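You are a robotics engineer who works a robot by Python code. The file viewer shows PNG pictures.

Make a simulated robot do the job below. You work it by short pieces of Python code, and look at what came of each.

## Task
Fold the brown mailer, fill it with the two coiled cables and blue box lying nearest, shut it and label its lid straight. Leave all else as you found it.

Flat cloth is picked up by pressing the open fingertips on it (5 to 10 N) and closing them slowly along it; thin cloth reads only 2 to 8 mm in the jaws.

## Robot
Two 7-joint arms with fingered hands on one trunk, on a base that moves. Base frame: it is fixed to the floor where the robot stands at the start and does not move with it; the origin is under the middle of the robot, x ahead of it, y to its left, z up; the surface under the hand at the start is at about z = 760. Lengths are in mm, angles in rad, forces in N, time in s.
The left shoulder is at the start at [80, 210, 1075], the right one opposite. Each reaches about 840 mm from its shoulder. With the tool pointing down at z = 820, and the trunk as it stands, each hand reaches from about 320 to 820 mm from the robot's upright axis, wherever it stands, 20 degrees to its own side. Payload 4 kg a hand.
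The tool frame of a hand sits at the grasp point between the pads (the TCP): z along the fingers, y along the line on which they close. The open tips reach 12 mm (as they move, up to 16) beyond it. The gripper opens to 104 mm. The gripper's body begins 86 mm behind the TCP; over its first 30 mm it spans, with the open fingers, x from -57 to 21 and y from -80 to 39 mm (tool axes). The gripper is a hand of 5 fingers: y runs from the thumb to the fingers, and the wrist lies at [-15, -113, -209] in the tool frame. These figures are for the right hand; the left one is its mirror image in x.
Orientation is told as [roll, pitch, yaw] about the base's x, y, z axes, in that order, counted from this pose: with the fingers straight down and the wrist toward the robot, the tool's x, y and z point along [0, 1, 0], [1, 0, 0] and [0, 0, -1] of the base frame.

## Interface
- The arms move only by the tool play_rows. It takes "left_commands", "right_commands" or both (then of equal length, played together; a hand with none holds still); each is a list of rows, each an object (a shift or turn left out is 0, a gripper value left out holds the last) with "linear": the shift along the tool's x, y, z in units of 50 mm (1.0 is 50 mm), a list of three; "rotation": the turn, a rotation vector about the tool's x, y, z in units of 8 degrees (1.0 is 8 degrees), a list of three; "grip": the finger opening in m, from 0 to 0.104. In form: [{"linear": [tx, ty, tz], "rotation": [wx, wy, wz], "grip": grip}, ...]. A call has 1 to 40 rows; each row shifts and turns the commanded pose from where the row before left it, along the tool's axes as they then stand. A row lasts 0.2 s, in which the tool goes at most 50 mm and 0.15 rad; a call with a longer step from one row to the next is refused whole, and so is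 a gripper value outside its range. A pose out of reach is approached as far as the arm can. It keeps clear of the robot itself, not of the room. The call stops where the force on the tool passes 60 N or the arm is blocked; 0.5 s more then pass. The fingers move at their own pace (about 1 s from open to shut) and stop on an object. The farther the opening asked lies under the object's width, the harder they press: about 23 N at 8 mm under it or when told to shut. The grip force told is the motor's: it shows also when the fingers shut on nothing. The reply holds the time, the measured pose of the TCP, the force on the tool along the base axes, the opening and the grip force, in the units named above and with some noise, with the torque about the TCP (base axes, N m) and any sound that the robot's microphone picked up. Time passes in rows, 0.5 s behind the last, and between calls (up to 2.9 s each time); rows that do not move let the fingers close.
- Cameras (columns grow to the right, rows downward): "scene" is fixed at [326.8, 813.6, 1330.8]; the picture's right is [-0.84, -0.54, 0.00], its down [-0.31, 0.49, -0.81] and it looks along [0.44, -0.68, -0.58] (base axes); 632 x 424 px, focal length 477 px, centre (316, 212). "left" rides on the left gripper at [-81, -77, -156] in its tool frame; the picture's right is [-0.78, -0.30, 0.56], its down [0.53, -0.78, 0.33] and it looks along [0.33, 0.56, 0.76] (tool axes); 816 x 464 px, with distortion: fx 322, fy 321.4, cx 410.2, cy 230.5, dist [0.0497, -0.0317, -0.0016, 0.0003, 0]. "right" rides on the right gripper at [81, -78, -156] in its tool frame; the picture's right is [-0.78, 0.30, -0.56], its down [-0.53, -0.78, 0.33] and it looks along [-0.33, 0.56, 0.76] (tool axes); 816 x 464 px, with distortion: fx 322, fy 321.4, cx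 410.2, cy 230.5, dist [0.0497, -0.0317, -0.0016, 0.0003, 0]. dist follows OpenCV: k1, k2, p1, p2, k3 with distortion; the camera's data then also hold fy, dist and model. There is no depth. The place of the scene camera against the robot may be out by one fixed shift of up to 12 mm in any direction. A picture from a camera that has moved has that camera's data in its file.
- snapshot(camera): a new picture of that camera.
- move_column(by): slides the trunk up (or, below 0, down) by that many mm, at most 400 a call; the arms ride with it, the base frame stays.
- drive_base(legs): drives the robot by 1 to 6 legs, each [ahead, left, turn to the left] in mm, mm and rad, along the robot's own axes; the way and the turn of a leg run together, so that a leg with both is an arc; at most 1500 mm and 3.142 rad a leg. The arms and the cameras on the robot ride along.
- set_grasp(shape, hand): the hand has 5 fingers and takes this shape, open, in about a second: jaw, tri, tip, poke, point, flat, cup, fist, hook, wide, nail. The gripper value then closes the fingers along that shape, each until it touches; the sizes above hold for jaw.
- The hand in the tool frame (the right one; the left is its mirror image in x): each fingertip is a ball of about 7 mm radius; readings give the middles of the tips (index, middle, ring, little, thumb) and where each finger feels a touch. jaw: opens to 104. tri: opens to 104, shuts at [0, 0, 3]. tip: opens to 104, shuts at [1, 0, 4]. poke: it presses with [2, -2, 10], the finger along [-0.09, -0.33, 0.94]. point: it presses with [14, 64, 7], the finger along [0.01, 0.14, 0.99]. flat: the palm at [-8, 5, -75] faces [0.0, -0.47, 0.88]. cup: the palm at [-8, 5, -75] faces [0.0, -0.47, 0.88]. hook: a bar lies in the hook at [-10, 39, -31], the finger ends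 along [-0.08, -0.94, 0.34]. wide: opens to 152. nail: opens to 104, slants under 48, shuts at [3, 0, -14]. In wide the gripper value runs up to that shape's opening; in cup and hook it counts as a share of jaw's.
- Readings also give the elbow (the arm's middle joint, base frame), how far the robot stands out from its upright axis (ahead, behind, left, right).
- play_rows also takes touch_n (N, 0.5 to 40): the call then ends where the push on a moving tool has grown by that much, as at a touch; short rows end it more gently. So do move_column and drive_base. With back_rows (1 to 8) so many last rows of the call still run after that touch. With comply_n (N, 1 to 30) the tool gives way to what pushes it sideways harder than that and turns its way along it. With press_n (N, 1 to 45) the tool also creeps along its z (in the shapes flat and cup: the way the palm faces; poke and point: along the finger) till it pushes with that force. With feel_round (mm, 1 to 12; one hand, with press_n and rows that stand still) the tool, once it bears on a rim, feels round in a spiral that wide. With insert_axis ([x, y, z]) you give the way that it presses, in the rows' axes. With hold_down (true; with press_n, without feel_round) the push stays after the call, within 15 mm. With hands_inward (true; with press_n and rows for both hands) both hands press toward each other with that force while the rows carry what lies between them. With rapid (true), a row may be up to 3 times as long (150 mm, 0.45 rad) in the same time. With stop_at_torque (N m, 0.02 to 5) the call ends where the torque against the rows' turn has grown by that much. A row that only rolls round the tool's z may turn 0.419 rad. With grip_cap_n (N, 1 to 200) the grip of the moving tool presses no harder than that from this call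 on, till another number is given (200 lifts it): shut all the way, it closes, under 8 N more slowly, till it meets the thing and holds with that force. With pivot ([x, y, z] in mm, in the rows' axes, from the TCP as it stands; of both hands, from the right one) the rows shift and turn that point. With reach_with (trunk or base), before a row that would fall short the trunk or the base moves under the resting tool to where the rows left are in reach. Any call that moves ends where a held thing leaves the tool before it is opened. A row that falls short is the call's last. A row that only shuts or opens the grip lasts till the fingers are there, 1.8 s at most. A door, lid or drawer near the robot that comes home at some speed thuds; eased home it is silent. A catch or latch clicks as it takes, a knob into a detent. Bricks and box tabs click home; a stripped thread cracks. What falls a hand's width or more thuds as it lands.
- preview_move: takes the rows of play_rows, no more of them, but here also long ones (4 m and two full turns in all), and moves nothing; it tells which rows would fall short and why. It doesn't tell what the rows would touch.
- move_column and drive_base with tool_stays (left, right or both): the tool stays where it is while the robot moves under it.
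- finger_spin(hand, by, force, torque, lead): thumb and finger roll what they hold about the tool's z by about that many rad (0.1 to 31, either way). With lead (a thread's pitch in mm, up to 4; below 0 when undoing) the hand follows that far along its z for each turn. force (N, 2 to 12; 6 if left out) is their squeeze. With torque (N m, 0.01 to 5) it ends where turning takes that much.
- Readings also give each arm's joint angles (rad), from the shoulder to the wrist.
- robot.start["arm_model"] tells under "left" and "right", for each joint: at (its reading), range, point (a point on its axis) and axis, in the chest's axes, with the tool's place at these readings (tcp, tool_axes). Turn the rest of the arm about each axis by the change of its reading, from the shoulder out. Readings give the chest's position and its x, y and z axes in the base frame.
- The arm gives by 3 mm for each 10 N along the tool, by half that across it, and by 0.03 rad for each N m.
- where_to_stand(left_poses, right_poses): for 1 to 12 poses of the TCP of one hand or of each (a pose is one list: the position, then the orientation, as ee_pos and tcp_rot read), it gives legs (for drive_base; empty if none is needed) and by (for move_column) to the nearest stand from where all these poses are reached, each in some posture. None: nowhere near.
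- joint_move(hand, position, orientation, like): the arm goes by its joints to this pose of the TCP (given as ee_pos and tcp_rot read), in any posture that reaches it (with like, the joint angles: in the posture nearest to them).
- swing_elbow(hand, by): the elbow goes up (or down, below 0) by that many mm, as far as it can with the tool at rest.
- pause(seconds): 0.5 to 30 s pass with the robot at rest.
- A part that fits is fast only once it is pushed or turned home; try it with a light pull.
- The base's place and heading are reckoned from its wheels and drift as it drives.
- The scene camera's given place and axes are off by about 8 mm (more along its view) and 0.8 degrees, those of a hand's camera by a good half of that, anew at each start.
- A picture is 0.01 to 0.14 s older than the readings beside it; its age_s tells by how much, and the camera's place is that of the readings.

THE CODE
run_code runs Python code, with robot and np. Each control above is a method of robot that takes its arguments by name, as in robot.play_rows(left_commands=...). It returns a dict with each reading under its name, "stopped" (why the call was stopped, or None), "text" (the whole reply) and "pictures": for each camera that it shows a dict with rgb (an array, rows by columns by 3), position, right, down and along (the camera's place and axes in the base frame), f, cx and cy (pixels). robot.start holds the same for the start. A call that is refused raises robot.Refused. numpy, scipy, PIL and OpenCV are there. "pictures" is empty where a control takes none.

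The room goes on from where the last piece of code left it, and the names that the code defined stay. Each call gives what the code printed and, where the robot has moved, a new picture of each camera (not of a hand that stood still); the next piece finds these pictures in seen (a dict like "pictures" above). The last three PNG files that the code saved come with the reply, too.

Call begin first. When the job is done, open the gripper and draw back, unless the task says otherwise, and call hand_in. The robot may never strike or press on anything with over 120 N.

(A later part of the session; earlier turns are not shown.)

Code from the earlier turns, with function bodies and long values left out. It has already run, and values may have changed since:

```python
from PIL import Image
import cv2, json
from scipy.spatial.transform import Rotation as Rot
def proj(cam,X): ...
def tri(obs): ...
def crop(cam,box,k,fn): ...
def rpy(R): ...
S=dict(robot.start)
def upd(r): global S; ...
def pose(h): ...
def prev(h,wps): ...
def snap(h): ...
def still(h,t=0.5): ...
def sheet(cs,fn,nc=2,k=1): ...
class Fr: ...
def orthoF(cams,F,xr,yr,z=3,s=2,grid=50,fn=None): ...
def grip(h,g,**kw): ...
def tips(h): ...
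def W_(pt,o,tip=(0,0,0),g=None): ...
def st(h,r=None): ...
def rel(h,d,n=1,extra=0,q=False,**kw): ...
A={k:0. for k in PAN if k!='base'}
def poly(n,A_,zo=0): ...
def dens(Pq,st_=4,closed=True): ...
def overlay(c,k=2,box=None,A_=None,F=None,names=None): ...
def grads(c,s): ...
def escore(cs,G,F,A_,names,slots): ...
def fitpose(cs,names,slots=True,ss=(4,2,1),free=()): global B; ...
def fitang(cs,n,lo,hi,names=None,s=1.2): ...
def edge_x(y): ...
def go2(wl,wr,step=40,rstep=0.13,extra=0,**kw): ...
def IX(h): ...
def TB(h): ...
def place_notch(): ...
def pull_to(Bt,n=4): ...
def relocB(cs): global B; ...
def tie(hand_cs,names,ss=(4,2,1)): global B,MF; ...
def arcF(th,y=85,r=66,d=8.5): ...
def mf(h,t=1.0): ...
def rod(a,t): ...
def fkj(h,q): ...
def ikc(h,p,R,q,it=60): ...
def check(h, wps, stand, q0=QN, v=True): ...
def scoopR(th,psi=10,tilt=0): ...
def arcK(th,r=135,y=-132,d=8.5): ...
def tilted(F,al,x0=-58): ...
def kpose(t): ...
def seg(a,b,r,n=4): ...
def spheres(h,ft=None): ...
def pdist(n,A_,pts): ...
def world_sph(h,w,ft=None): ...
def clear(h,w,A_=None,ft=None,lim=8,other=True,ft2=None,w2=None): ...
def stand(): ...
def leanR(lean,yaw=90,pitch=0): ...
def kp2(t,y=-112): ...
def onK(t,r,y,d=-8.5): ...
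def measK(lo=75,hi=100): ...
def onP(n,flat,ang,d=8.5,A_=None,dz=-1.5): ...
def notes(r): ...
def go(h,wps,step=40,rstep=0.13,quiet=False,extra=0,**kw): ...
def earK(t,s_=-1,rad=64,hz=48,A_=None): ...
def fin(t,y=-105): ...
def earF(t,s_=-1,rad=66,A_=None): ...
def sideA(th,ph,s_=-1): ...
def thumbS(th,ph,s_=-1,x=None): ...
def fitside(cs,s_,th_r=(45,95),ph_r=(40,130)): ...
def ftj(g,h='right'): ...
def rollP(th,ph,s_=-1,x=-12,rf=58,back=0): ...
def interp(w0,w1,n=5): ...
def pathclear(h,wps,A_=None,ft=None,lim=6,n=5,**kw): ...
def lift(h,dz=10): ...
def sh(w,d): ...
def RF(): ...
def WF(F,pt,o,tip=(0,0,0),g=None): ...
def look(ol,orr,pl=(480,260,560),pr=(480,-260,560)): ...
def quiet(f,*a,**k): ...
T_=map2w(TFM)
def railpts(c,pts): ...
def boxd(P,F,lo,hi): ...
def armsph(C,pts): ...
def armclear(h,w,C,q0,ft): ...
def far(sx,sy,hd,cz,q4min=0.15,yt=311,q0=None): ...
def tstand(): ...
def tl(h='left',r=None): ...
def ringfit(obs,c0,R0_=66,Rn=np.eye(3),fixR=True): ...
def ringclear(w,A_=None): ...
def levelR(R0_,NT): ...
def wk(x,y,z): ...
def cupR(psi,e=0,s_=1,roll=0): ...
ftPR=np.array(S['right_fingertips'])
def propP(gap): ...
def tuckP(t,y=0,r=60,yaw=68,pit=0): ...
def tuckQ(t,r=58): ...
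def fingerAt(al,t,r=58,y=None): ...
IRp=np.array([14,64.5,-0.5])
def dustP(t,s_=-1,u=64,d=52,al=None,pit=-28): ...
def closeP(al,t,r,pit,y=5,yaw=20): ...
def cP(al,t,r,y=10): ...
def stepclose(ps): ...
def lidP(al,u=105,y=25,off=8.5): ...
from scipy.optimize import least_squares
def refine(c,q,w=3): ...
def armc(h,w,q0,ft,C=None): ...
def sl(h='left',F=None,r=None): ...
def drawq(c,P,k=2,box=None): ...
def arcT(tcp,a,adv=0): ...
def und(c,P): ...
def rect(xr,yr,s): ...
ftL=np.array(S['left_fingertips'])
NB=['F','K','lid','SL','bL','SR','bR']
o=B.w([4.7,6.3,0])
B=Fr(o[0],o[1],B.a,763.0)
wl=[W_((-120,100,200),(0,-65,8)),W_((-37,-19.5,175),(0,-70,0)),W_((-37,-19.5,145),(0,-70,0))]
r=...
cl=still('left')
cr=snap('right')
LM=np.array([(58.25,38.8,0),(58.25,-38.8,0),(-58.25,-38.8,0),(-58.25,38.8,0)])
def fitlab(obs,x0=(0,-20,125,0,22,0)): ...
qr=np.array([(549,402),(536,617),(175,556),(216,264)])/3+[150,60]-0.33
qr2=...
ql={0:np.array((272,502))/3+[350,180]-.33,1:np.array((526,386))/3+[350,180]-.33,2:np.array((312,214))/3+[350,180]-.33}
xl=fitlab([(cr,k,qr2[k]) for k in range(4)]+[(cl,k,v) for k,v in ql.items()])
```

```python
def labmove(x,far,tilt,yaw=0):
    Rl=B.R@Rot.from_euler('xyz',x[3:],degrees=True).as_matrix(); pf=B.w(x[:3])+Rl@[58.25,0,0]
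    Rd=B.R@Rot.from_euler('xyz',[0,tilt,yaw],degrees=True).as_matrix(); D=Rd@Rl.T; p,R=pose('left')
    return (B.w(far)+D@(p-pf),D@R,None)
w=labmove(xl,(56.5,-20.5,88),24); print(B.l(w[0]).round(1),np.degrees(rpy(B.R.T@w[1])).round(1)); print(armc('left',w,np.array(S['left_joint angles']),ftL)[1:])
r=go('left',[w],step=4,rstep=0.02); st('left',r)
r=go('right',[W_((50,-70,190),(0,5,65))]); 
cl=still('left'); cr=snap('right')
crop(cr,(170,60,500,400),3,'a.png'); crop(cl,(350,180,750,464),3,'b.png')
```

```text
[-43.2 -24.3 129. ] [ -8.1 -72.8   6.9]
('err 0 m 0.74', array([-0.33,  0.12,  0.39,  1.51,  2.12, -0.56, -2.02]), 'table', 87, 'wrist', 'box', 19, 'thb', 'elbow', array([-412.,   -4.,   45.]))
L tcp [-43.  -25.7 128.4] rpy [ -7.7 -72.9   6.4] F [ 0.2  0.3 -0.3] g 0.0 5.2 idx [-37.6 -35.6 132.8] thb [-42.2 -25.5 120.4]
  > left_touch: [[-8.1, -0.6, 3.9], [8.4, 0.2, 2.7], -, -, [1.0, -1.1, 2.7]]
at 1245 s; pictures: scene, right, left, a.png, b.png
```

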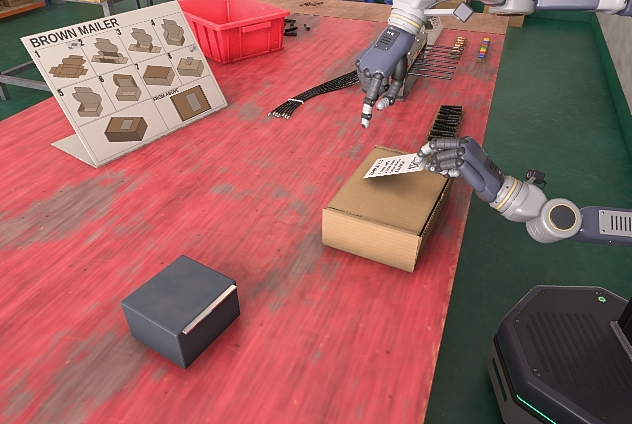

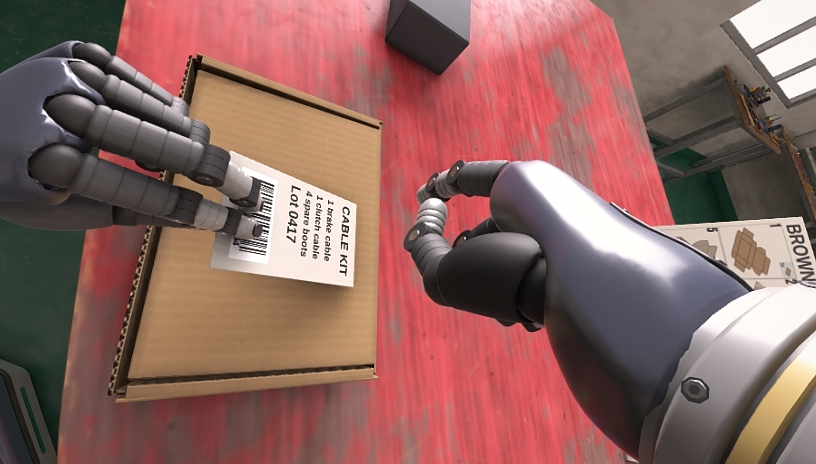

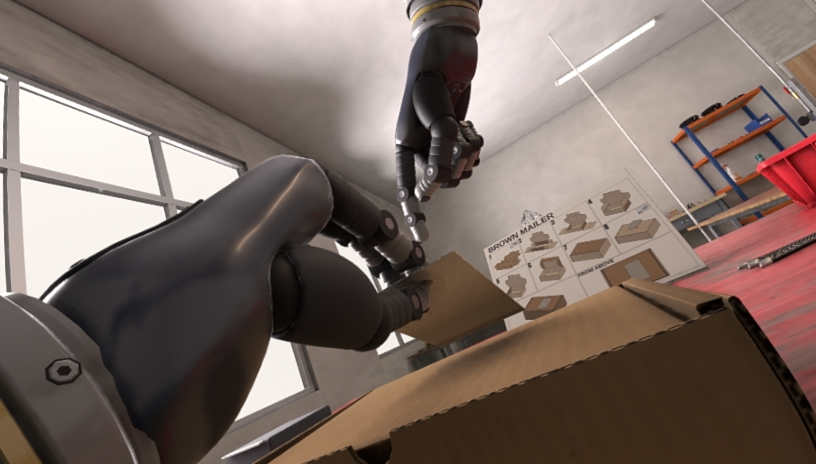

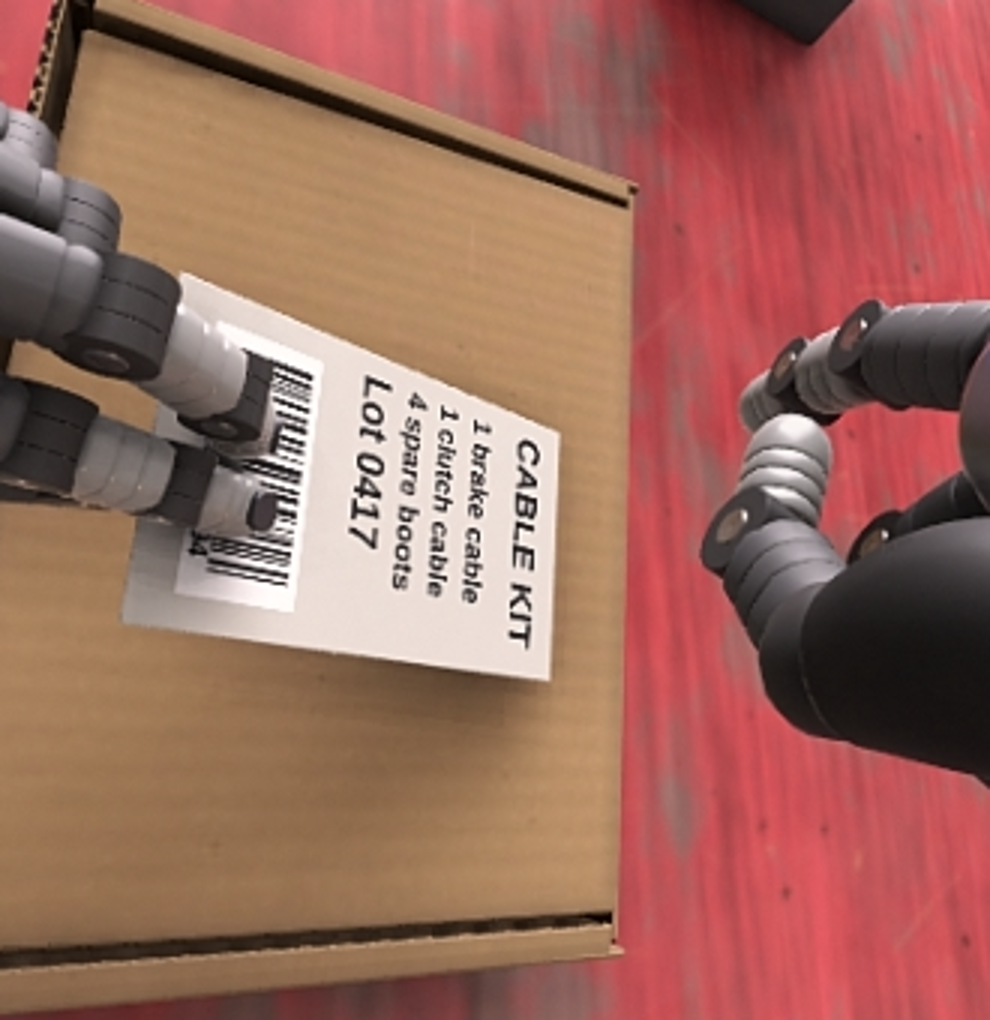

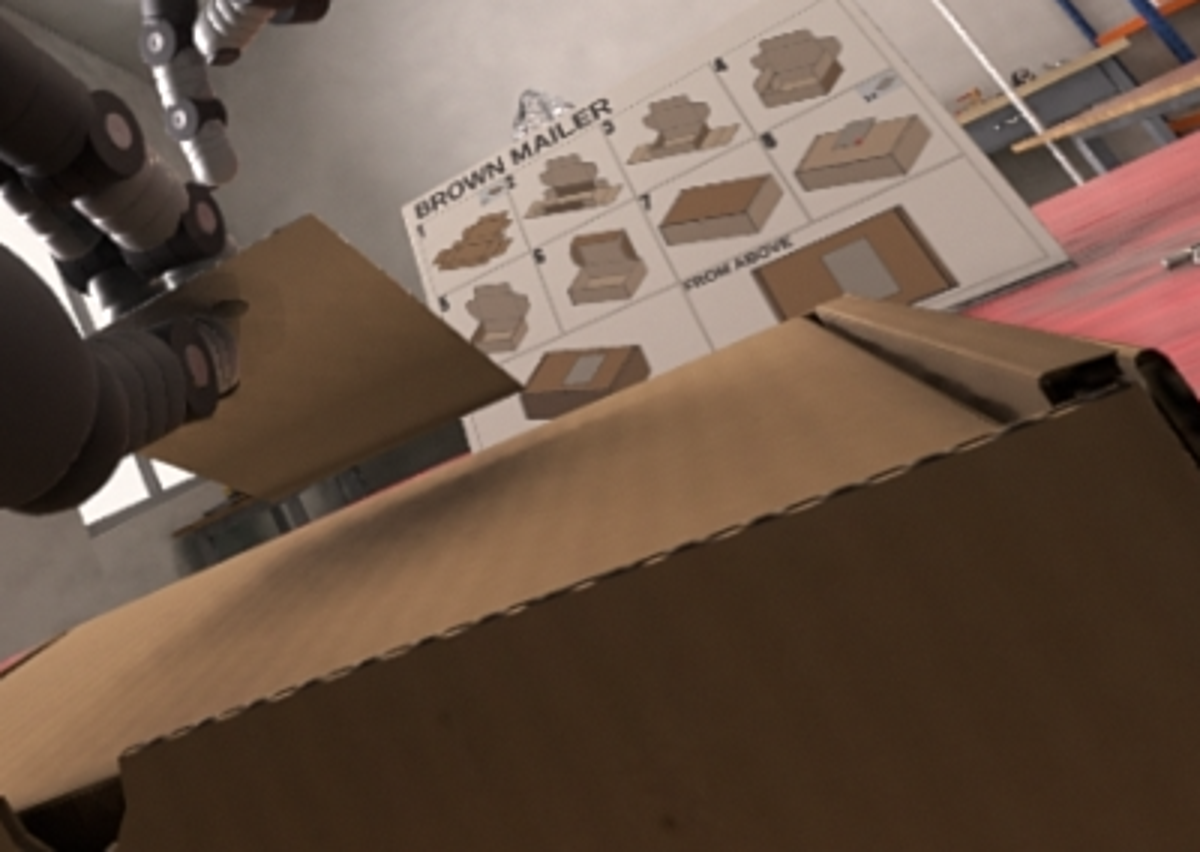

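```python
qr=np.array([(560,433),(551,682),(122,622),(181,272)])/3+[170,60]-0.33
qr2=refine(cr,qr,2.5); print((qr2-qr).round(1)); qr2[3]=qr[3]
ql={0:np.array((272,503))/3+[350,180]-.33,1:np.array((526,388))/3+[350,180]-.33,2:np.array((312,213))/3+[350,180]-.33}
fitlab([(cr,k,qr2[k]) for k in range(4)])
xl=fitlab([(cr,k,qr2[k]) for k in range(4)]+[(cl,k,v) for k,v in ql.items()])
for k in ql: X,e=tri([(cr,*qr2[k]),(cl,*ql[k])]); print(k,B.l(X).round(1),np.round(e,1))
# lid back-right corner in both
X,e=tri([(cr,*(np.array((613,912))/3+[170,60]-.33)),(cl,*(np.array((805,314))/3+[350,180]-.33))]); print('lid back right',B.l(X).round(1),e)
orthoF(cr,B,(-120,120),(-160,160),z=79,s=3,grid=20,fn='b.png')
```

```text
[[-0.3 -0.2]
 [-0.6 -0.2]
 [-9.5 -1.2]
 [ 1.8  0.3]]
centre [  3.5 -16.5 105.6] rpy [ 1.69 19.87 -0.92] rms 1.41
[[59.3, 21.4, 86.9], [57.3, -56.1, 84.8], [-52.3, -54.4, 124.4], [-50.3, 23.2, 126.5]]
centre [  2.8 -20.1 111.8] rpy [ 0.68 23.55 -0.31] rms 2.46
[[56.6, 18.4, 88.9], [55.8, -59.2, 88.1], [-51.0, -58.6, 134.6], [-50.2, 19.0, 135.5]]
0 [57.2 19.9 88. ] [1.3 1.3]
1 [ 57.9 -58.6  87.7] [2.6 2.6]
2 [-52.3 -58.8 134.9] [2.4 2.4]
lid back right [  86.2 -124.1   74.5] [4.2941114072794955, 4.294111407279503]
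at 1245 s; pictures: b.png
```

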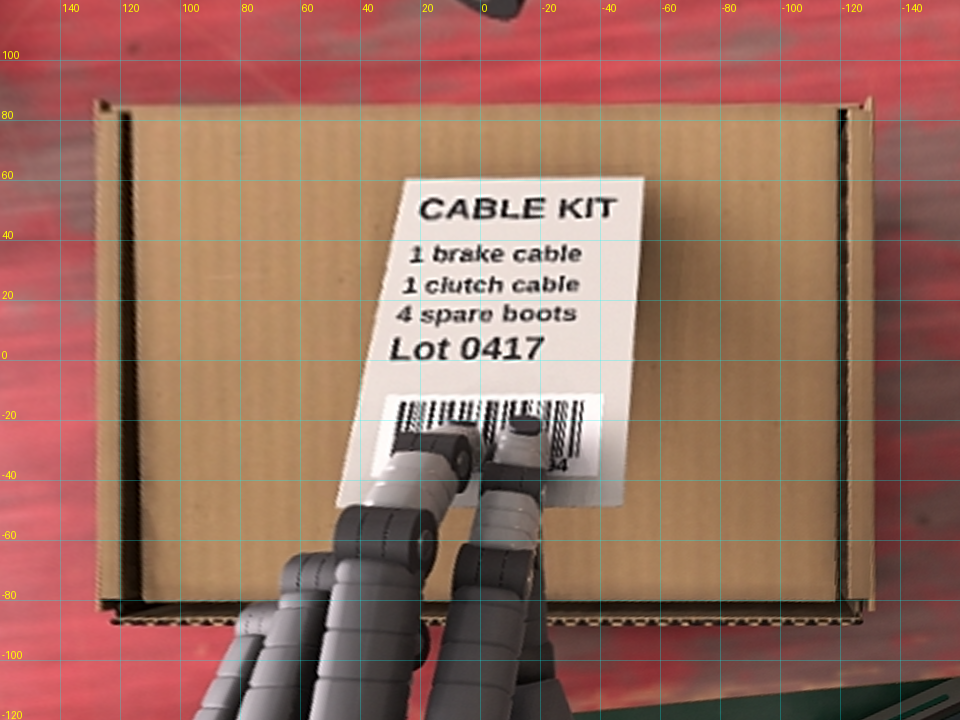

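```python
r=rel('left',(0,0,-10),n=5); r=rel('left',(-2,0,-6),n=3)
cl=still('left'); cr=snap('right')
crop(cl,(350,180,750,464),3,'a.png'); orthoF(cr,B,(-120,120),(-160,160),z=79,s=3,grid=20,fn='b.png')
```

```text
L tcp [-42.4 -24.2 119.5] rpy [ -7.8 -72.9   6.6] F [-0.5  0.3  0.5] g 0.0 5.3 idx [-37.1 -34.  123.9] thb [-41.7 -23.9 111.5]
  > left_touch: [[-7.6, -0.5, 3.6], [9.1, 0.3, 2.2], -, -, [0.3, -0.5, 3.1]]
L tcp [-45.2 -24.6 112. ] rpy [ -7.7 -72.9   6.5] F [0.  0.2 0.3] g 0.0 5.1 idx [-39.8 -34.4 116.4] thb [-44.4 -24.4 104. ]
  > left_touch: [[-8.5, -1.2, 4.4], [9.2, -0.3, 3.0], -, -, [1.3, -0.4, 2.9]]
at 1248 s; pictures: scene, left, a.png, b.png
```

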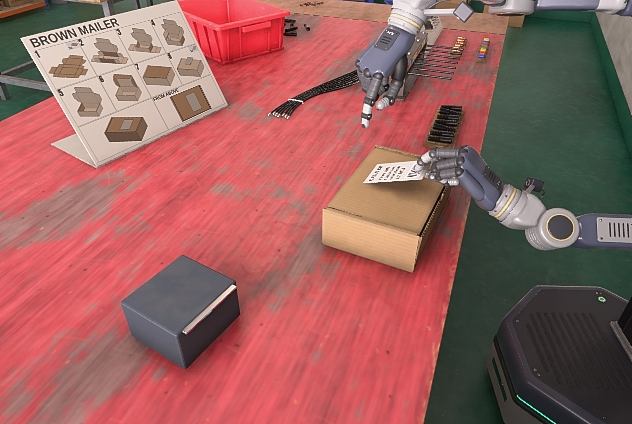

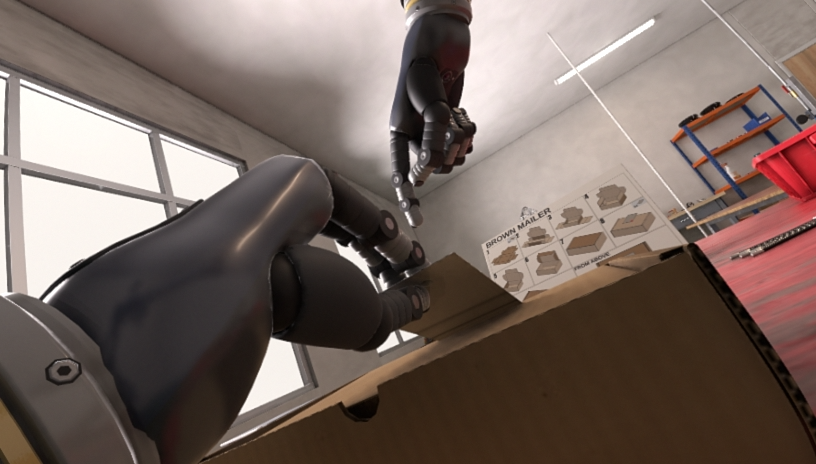

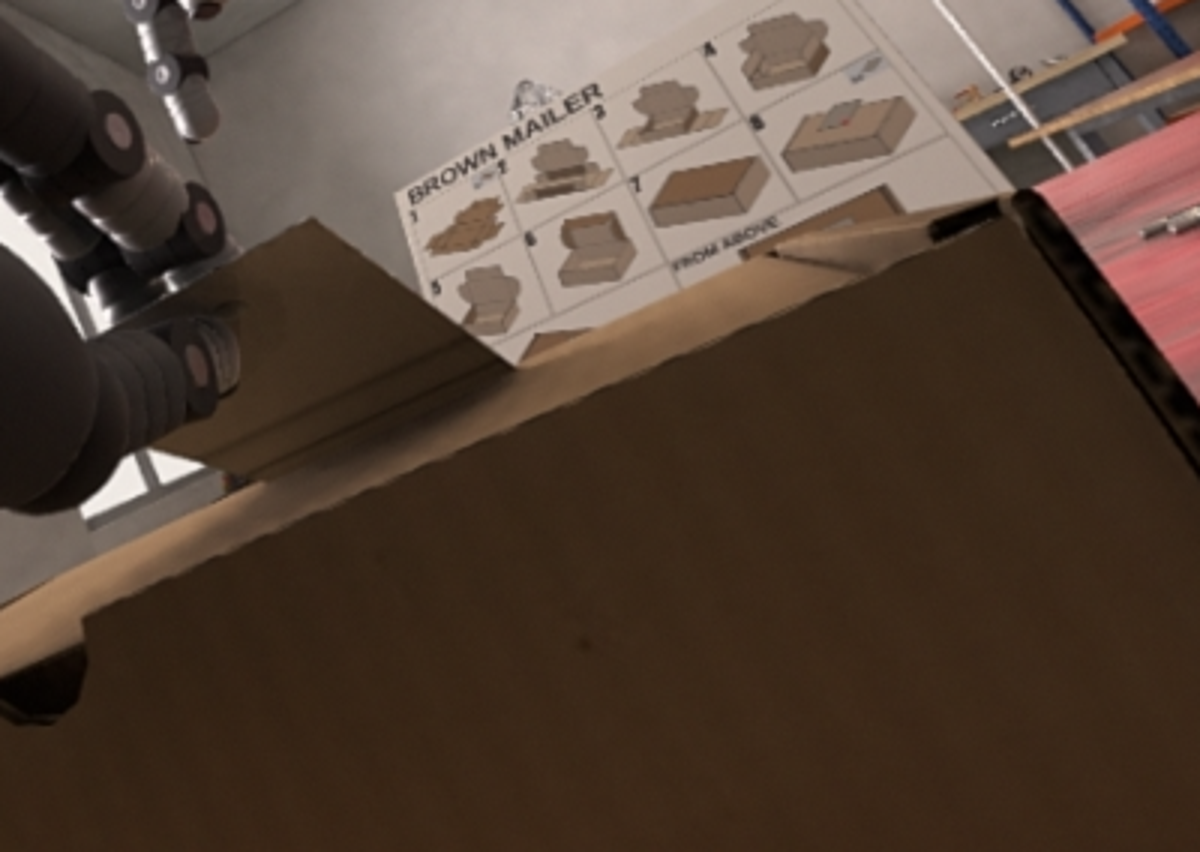

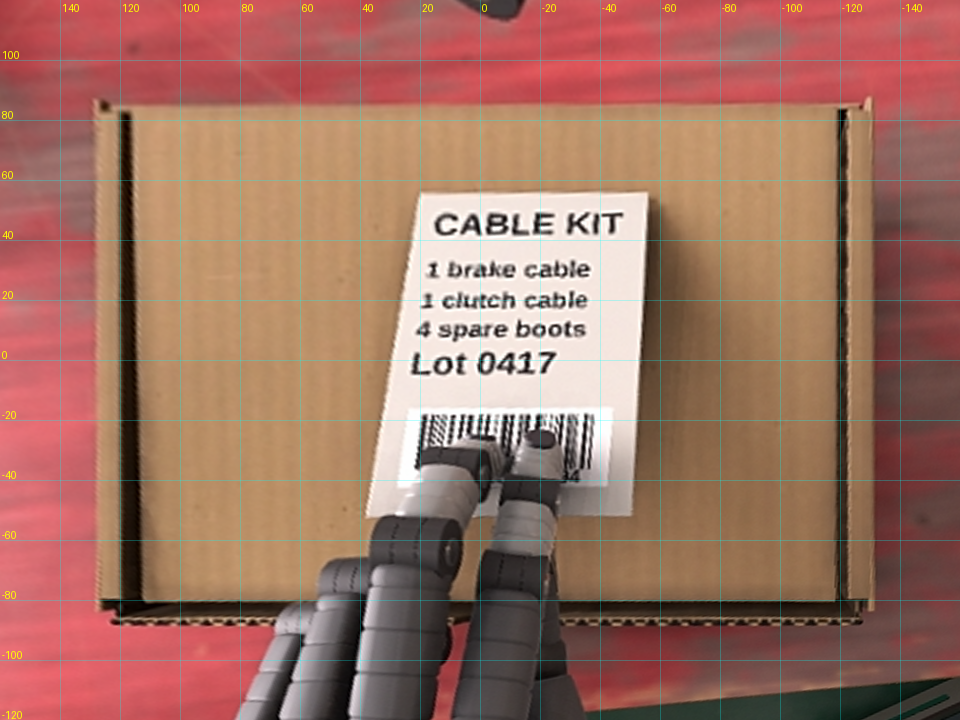

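```python
oF=(0,0,75)
wr=[W_((47,-18,130),oF,IRp),W_((47,-18,96),oF,IRp)]
pathclear('right',wr,ft=ftPR,lim=5,ft2=ftL)
r=go('right',wr,step=20); st('right',r)
for i in range(10):
    r=rel('right',(0,0,-1.5),q=True,extra=2); f=B.R.T@np.array(r['right_mean force']); print(tips('right')[0].round(1),f.round(1),r.get('right_touch') is not None,r['stopped'],[l for l in r['text'].split('\n') if l.startswith(('sound','heard','mic'))])
    if f[2]>3.5: break
st('left',r)
cl=snap('left'); cr=snap('right')
crop(cl,(350,180,750,464),3,'a.png'); orthoF(cr,B,(-120,120),(-160,160),z=79,s=3,grid=20,fn='b.png')
```

```text
0 {}
1 {}
R tcp [ 42.9 -83.5  96.3] rpy [ 0.2  0.1 74.7] F [-0.4 -0.5  0.3] g 95.9 0.1 idx [ 46.3 -18.5  96.4] thb [ 33.9 -49.5 123.3]
[ 47.5 -20.1  95.6] [ 0.5 -0.2 -0.1] False None []
[ 46.9 -18.7  92.5] [-0.3 -0.2 -0.1] False None []
[ 45.8 -18.5  92.2] [-0.2 -0.1 -0.2] False None []
[ 46.9 -18.4  90.7] [-0.   0.3  0.1] False None []
[ 45.8 -18.2  88.9] [ 0.1 -0.2 -0.2] False None []
[ 47.6 -19.7  86.7] [ 0.5 -0.4 -0. ] False None []
[ 46.9 -19.4  85.7] [-0.   0.2  0.5] False None []
[ 47.4 -17.7  85.7] [ 0.1 -0.5  1.9] True None []
[ 47.6 -17.4  85.9] [ 0.1 -1.   2.9] True None []
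[ 47.4 -18.1  85. ] [ 0.2 -1.1  5. ] True None []
L tcp [-45.2 -25.1 112.2] rpy [ -7.6 -72.9   6.4] F [-0.1  0.6 -1.1] g 0.0 4.8 idx [-39.9 -35.  116.6] thb [-44.6 -24.8 104.1]
  > left_mean force: [-0.09, 0.33, -0.13]
  > left_touch: [[-8.1, -1.0, 3.8], [8.7, 0.2, 2.8], -, -, [0.8, -1.4, 2.9]]
at 1257 s; pictures: scene, right, a.png, b.png
```

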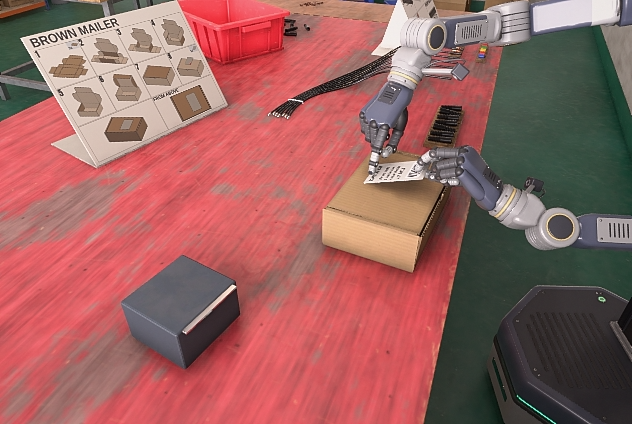

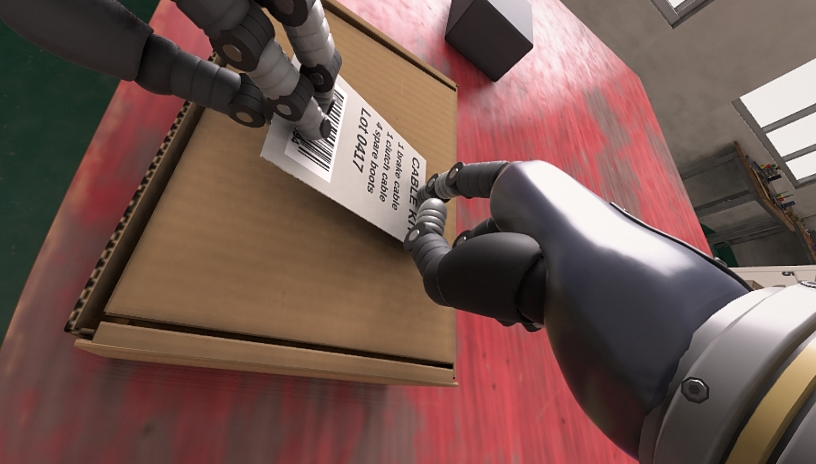

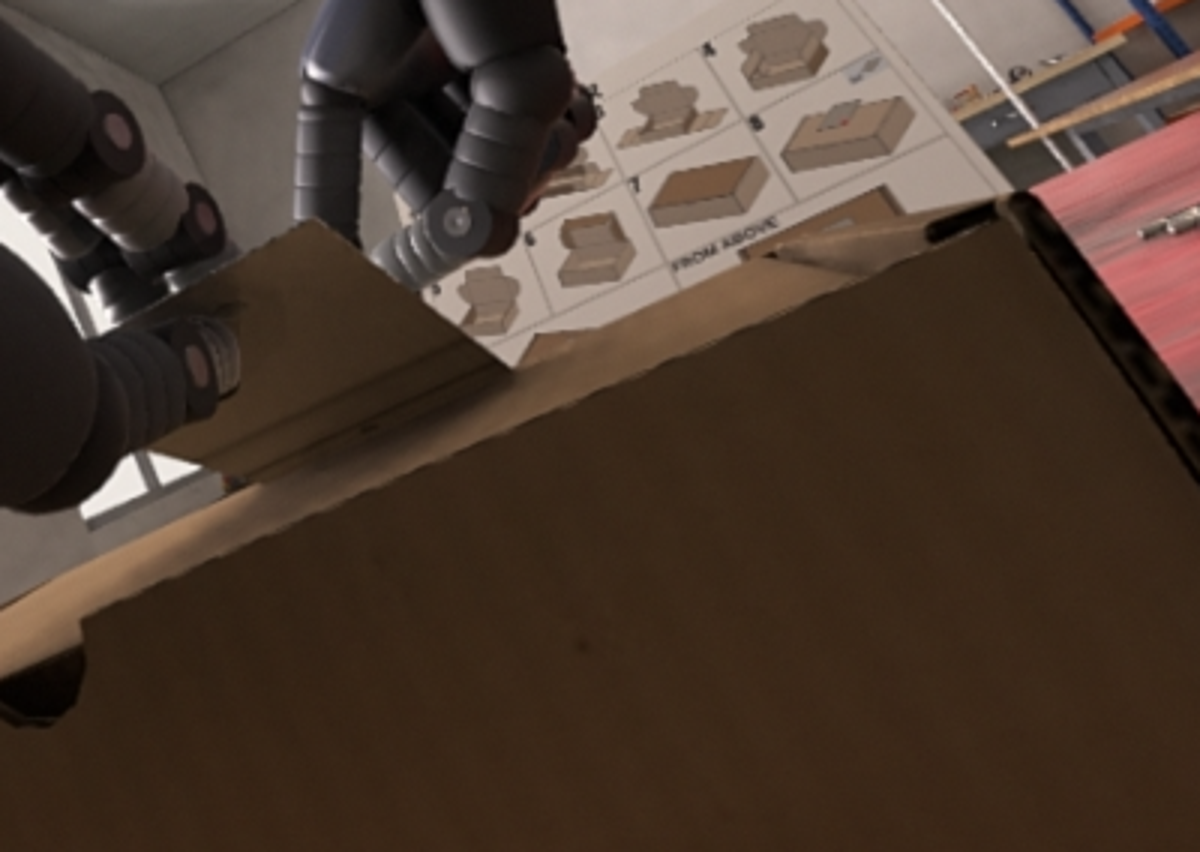

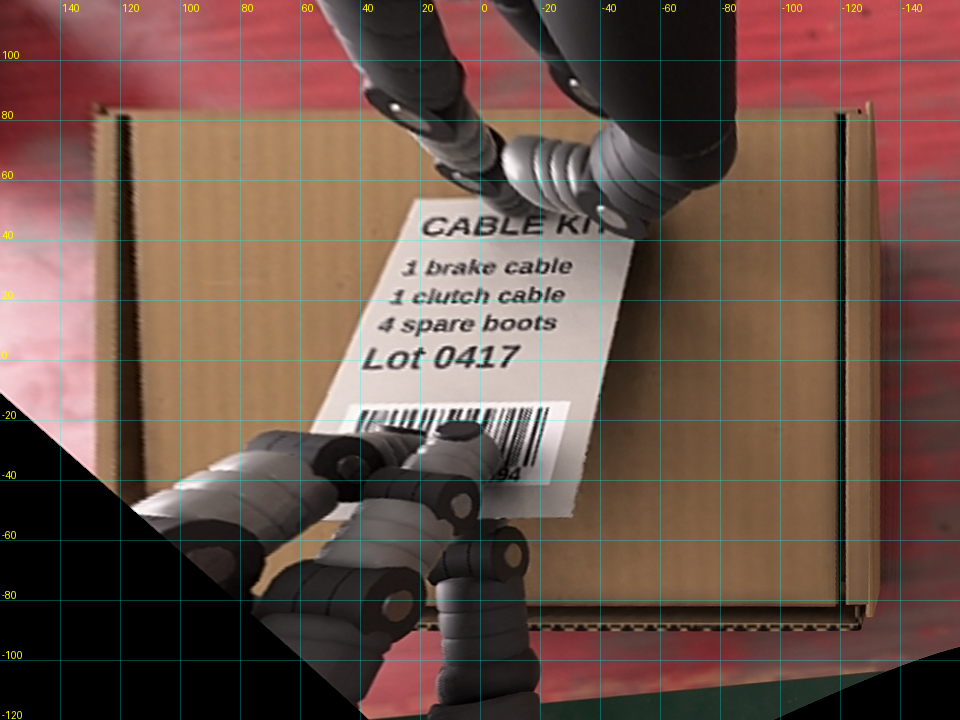

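```python
r=rel('left',(-2,0,-8),n=4,touch_n=3)
r=grip('left',10); r=upd(robot.pause(seconds=0.5)); st('left',r); c1=snap('right')
r=rel('left',(-10,0,0),n=5,touch_n=3); c2=snap('right')
r=rel('left',(-16,0,2),n=6,touch_n=3); c3=still('right'); st('right')
sheet([Image.fromarray(c['rgb']).crop((100,0,500,330)).resize((800,660),Image.BICUBIC) for c in (c1,c2,c3)],'a.png',k=0.9); orthoF(c3,B,(-120,120),(-160,160),z=77,s=3,grid=20,fn='b.png')
```

```text
L tcp [-48.3 -24.4 106. ] rpy [ -7.7 -72.9   6.5] F [-1.2  0.5  0. ] g 0.0 5.3 idx [-41.7 -34.4 108.8] thb [-47.7 -24.1  97.9]
  > left_touch: [[-8.6, -0.7, 5.1], [9.7, -1.3, 3.7], -, -, [0.0, -0.9, 3.7]]
L tcp [-47.9 -25.8 105.1] rpy [ -7.6 -72.9   6.5] F [-1.  -0.1 -0.1] g 13.5 0.0 idx [-41.1 -34.6 116.3] thb [-50.6 -26.1  90. ]
  > left_mean force: [0.21, -0.23, -0.13]
L tcp [-57.6 -24.6 104.5] rpy [ -7.6 -72.9   6.4] F [ 0.7  0.1 -1. ] g 13.5 0.1 idx [-50.9 -33.5 115.7] thb [-60.3 -25.   89.4]
L tcp [-73.3 -25.2 106.6] rpy [ -7.7 -72.9   6.5] F [-0.4  0.   0.6] g 12.0 0.1 idx [-66.5 -34.1 117.8] thb [-74.5 -24.5  93.3]
R tcp [ 43.2 -83.3  83.6] rpy [ 0.2 -0.4 74.7] F [-0.2 -0.4  3.4] g 0.2 0.1 idx [ 45.7 -19.9  83.6] thb [ 34.1 -49.5 110.9]
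at 1263 s; pictures: scene, left, a.png, b.png
```

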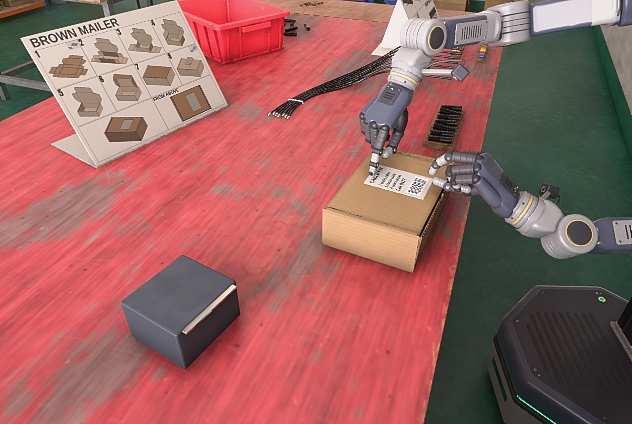

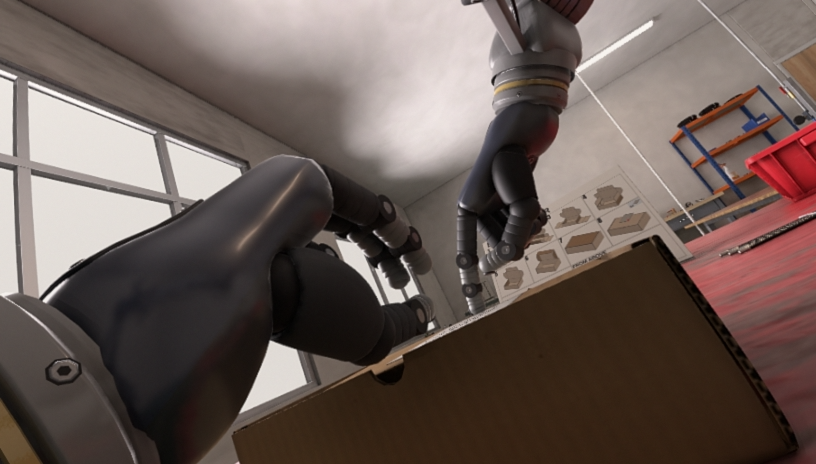

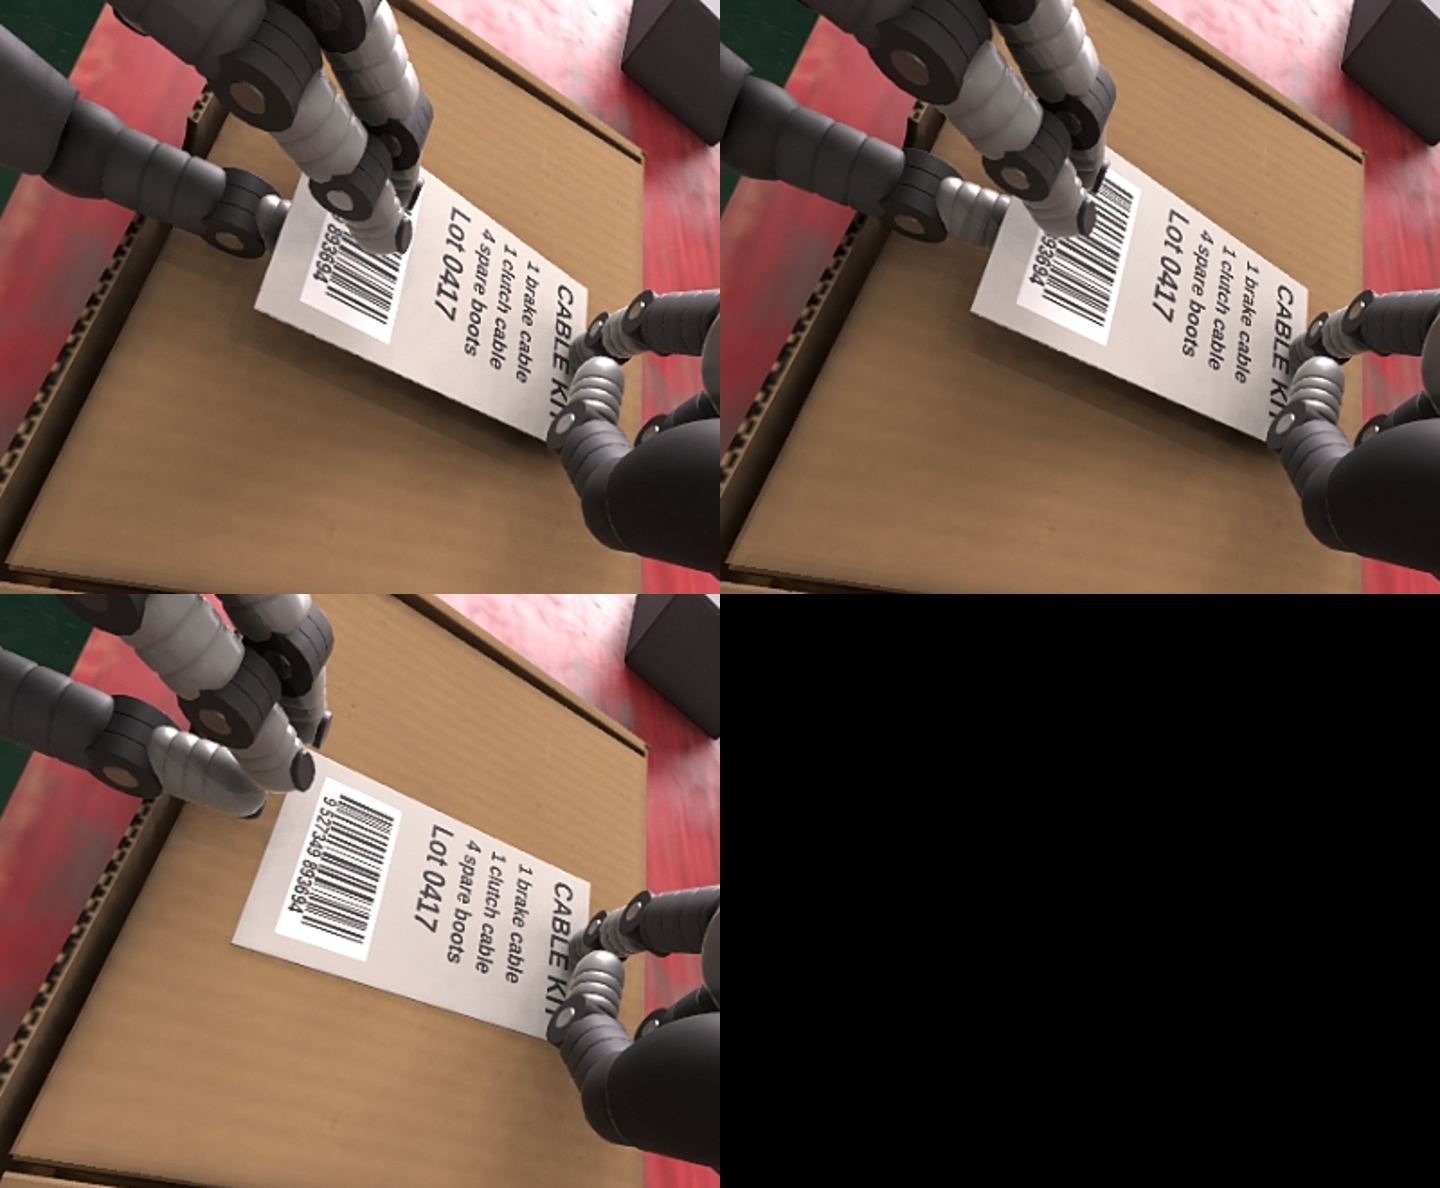

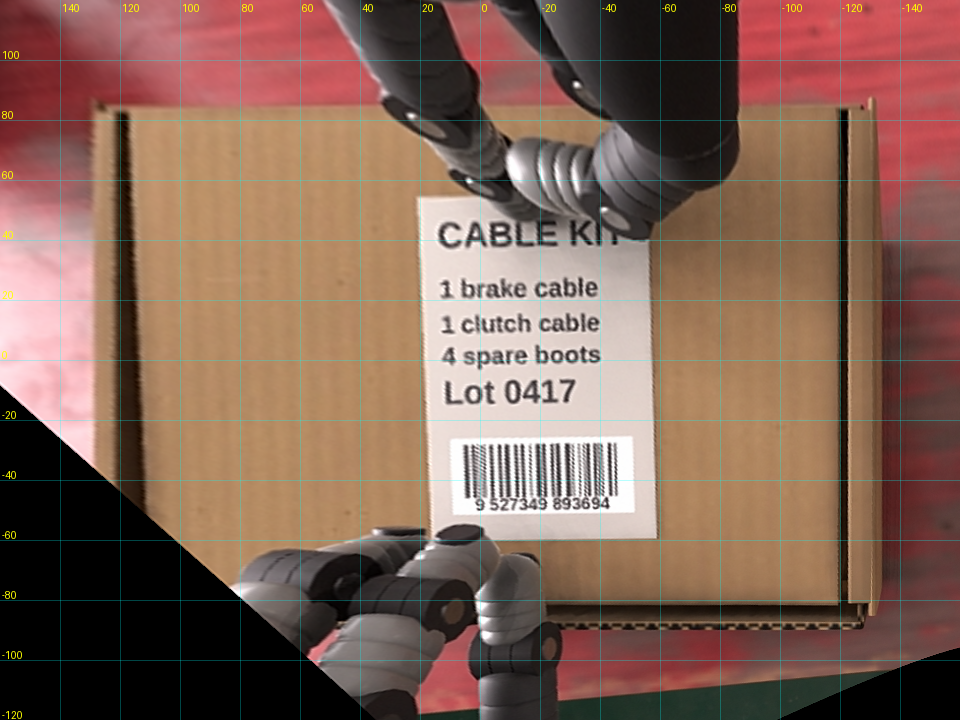

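```python
r=rel('left',(-30,10,25),n=3)
r=go('left',[W_((-130,90,200),(0,-45,0))],step=25,rstep=0.08); st('left',r)
r=lift('right',12)
r=go('right',[W_((50,-60,175),(0,8,65))],step=25)
cr=still('right')
def lidortho(c,al=92.2,s=4,xr=(-95,95),yr=(-140,140)):
    xs=np.arange(xr[1],xr[0],-1/s); ys=np.arange(yr[1],yr[0],-1/s); Xg,Yg=np.meshgrid(xs,ys,indexing='ij')
    Zg=79.5+(84.5-Xg)*np.cos(np.radians(al)); uv=proj(c,B.w(np.stack([Xg,Yg,Zg],-1))).astype(np.float32)
    return cv2.remap(np.ascontiguousarray(c['rgb']),uv[...,0],uv[...,1],cv2.INTER_CUBIC)
def measlab(c,al=92.2):
    im=lidortho(c,al); b=im[...,2].astype(float); r_=im[...,0].astype(float)
    m=((b/(r_+1)>0.8)&(r_>120)).astype(np.uint8); m=cv2.morphologyEx(m,cv2.MORPH_CLOSE,np.ones((25,25))); 
    cn=max(cv2.findContours(m,cv2.RETR_EXTERNAL,cv2.CHAIN_APPROX_NONE)[0],key=cv2.contourArea); q=cv2.boxPoints(cv2.minAreaRect(cn))
    q=q[np.argsort(np.arctan2(*(q-q.mean(0)).T[::-1]))]
    q=refine({'rgb':np.dstack([im[...,2]]*3)//1},q,6) if False else q
    P=np.c_[95-q[:,1]/4,140-q[:,0]/4]; print('label corners',P.round(1).tolist(),'centre',P.mean(0).round(1),'angle',np.degrees(np.arctan2(*(P[0]-P[3])[::-1])).round(2))
    return im
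im=measlab(cr); Image.fromarray(im).save('a.png')
```

```text
L tcp [-103.1  -15.9  132.2] rpy [ -7.6 -73.    6.4] F [ 0.9 -0.3  0.2] g 12.0 0.1 idx [-96.4 -24.8 143.4] thb [-104.7  -16.2  118.8]
L tcp [-130.1   91.3  197.9] rpy [ -0.1 -44.8   0.3] F [1.2 0.5 0.1] g 11.9 0.0 idx [-118.8   82.2  204.2] thb [-137.8   91.5  186.8]
label corners [[54.79999923706055, 21.0], [55.599998474121094, -55.400001525878906], [-58.5, -56.599998474121094], [-59.400001525878906, 19.799999237060547]] centre [ -1.9 -17.8] angle 0.62
at 1269 s; pictures: scene, right, left, a.png
```

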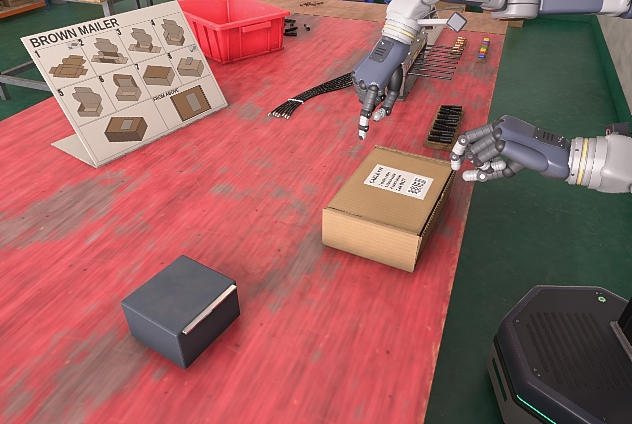

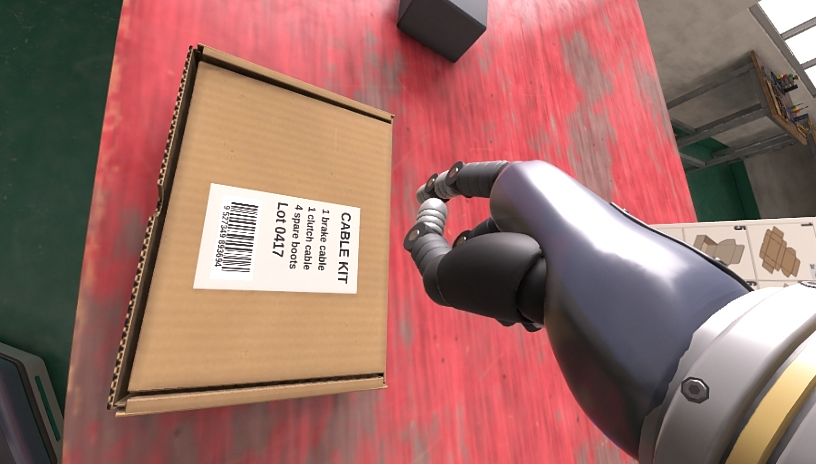

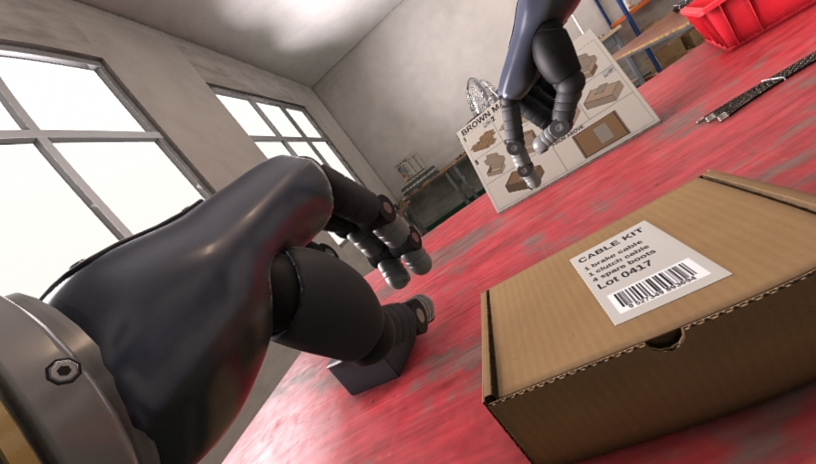

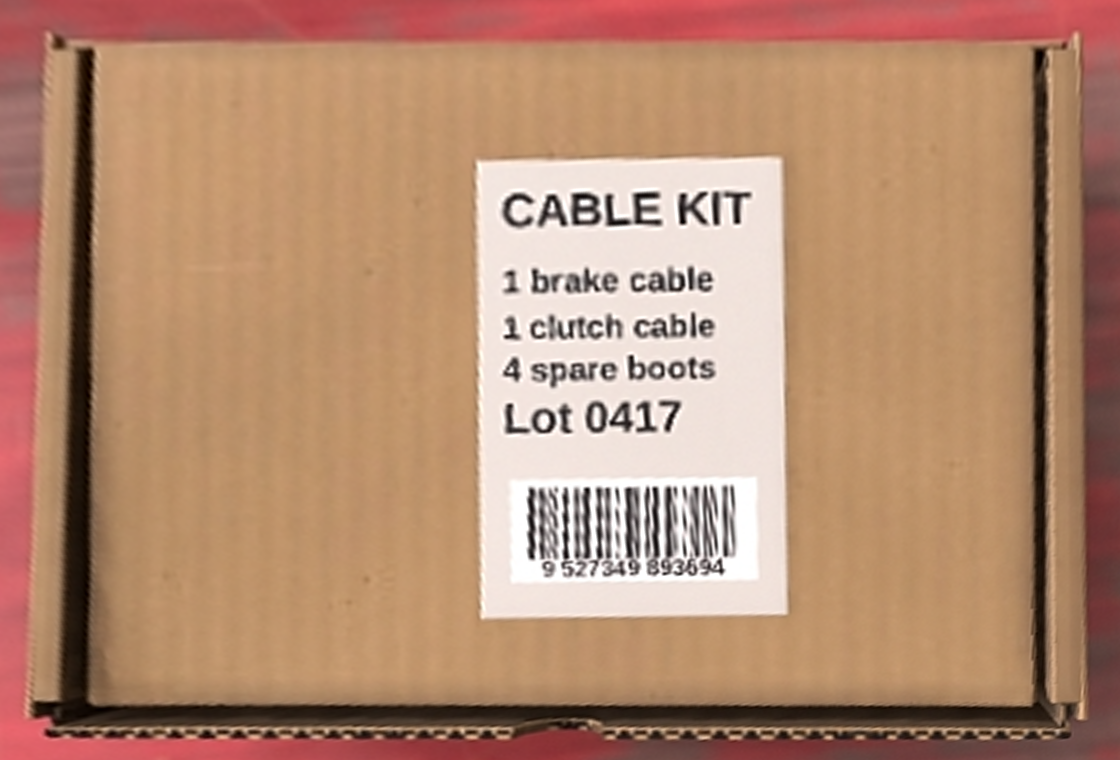

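```python
def zl(x): return 79.5+(84.5-x)*np.cos(np.radians(92.2))
def dab(x,y,n=7,rows=7):
    r=go('right',[W_((x,y,zl(x)+17),oF,IRp)],step=25,quiet=True)
    r=go('right',[W_((x,y,zl(x)+8),oF,IRp)],step=5,quiet=True)
    r=upd(robot.play_rows(right_commands=[{} for _ in range(rows)],press_n=n))
    p,R=pose('right'); print((x,y),'tip',B.l(p+R@IRp).round(1),'surf',round(zl(x),1),'F',(B.R.T@np.array(r['right_force'])).round(1),r.get('right_mean force'),r['stopped'],[l for l in r['text'].split('\n') if not l.startswith(('clock','left','right','trunk','robot','stands','chest'))])
    lift('right',9); return r
for x in (44,22,0,-24,-48):
    r=dab(x,-18)
cl=snap('left'); crop(cl,(460,150,816,464),3,'a.png')
```

```text
(44, -18) tip [ 45.5 -15.3  82.9] surf 77.9 F [-0.6 -1.8  6.2] [-0.22, -1.72, 4.57] None []
(22, -18) tip [ 21.7 -15.4  82.8] surf 77.1 F [-0.6 -2.7  6.3] [0.17, -1.7, 4.53] None []
(0, -18) tip [ -0.6 -15.3  82.6] surf 76.3 F [-0.9 -2.1  6.9] [-0.29, -1.95, 4.65] None []
(-24, -18) tip [-21.8 -14.9  81.6] surf 75.3 F [-0.6 -1.2  6.7] [-0.08, -1.53, 4.95] None []
(-48, -18) tip [-48.  -17.8  80.6] surf 74.4 F [ 0.4 -3.   6.8] [-0.3, -1.8, 4.85] None []
at 1289 s; pictures: scene, right, a.png
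```

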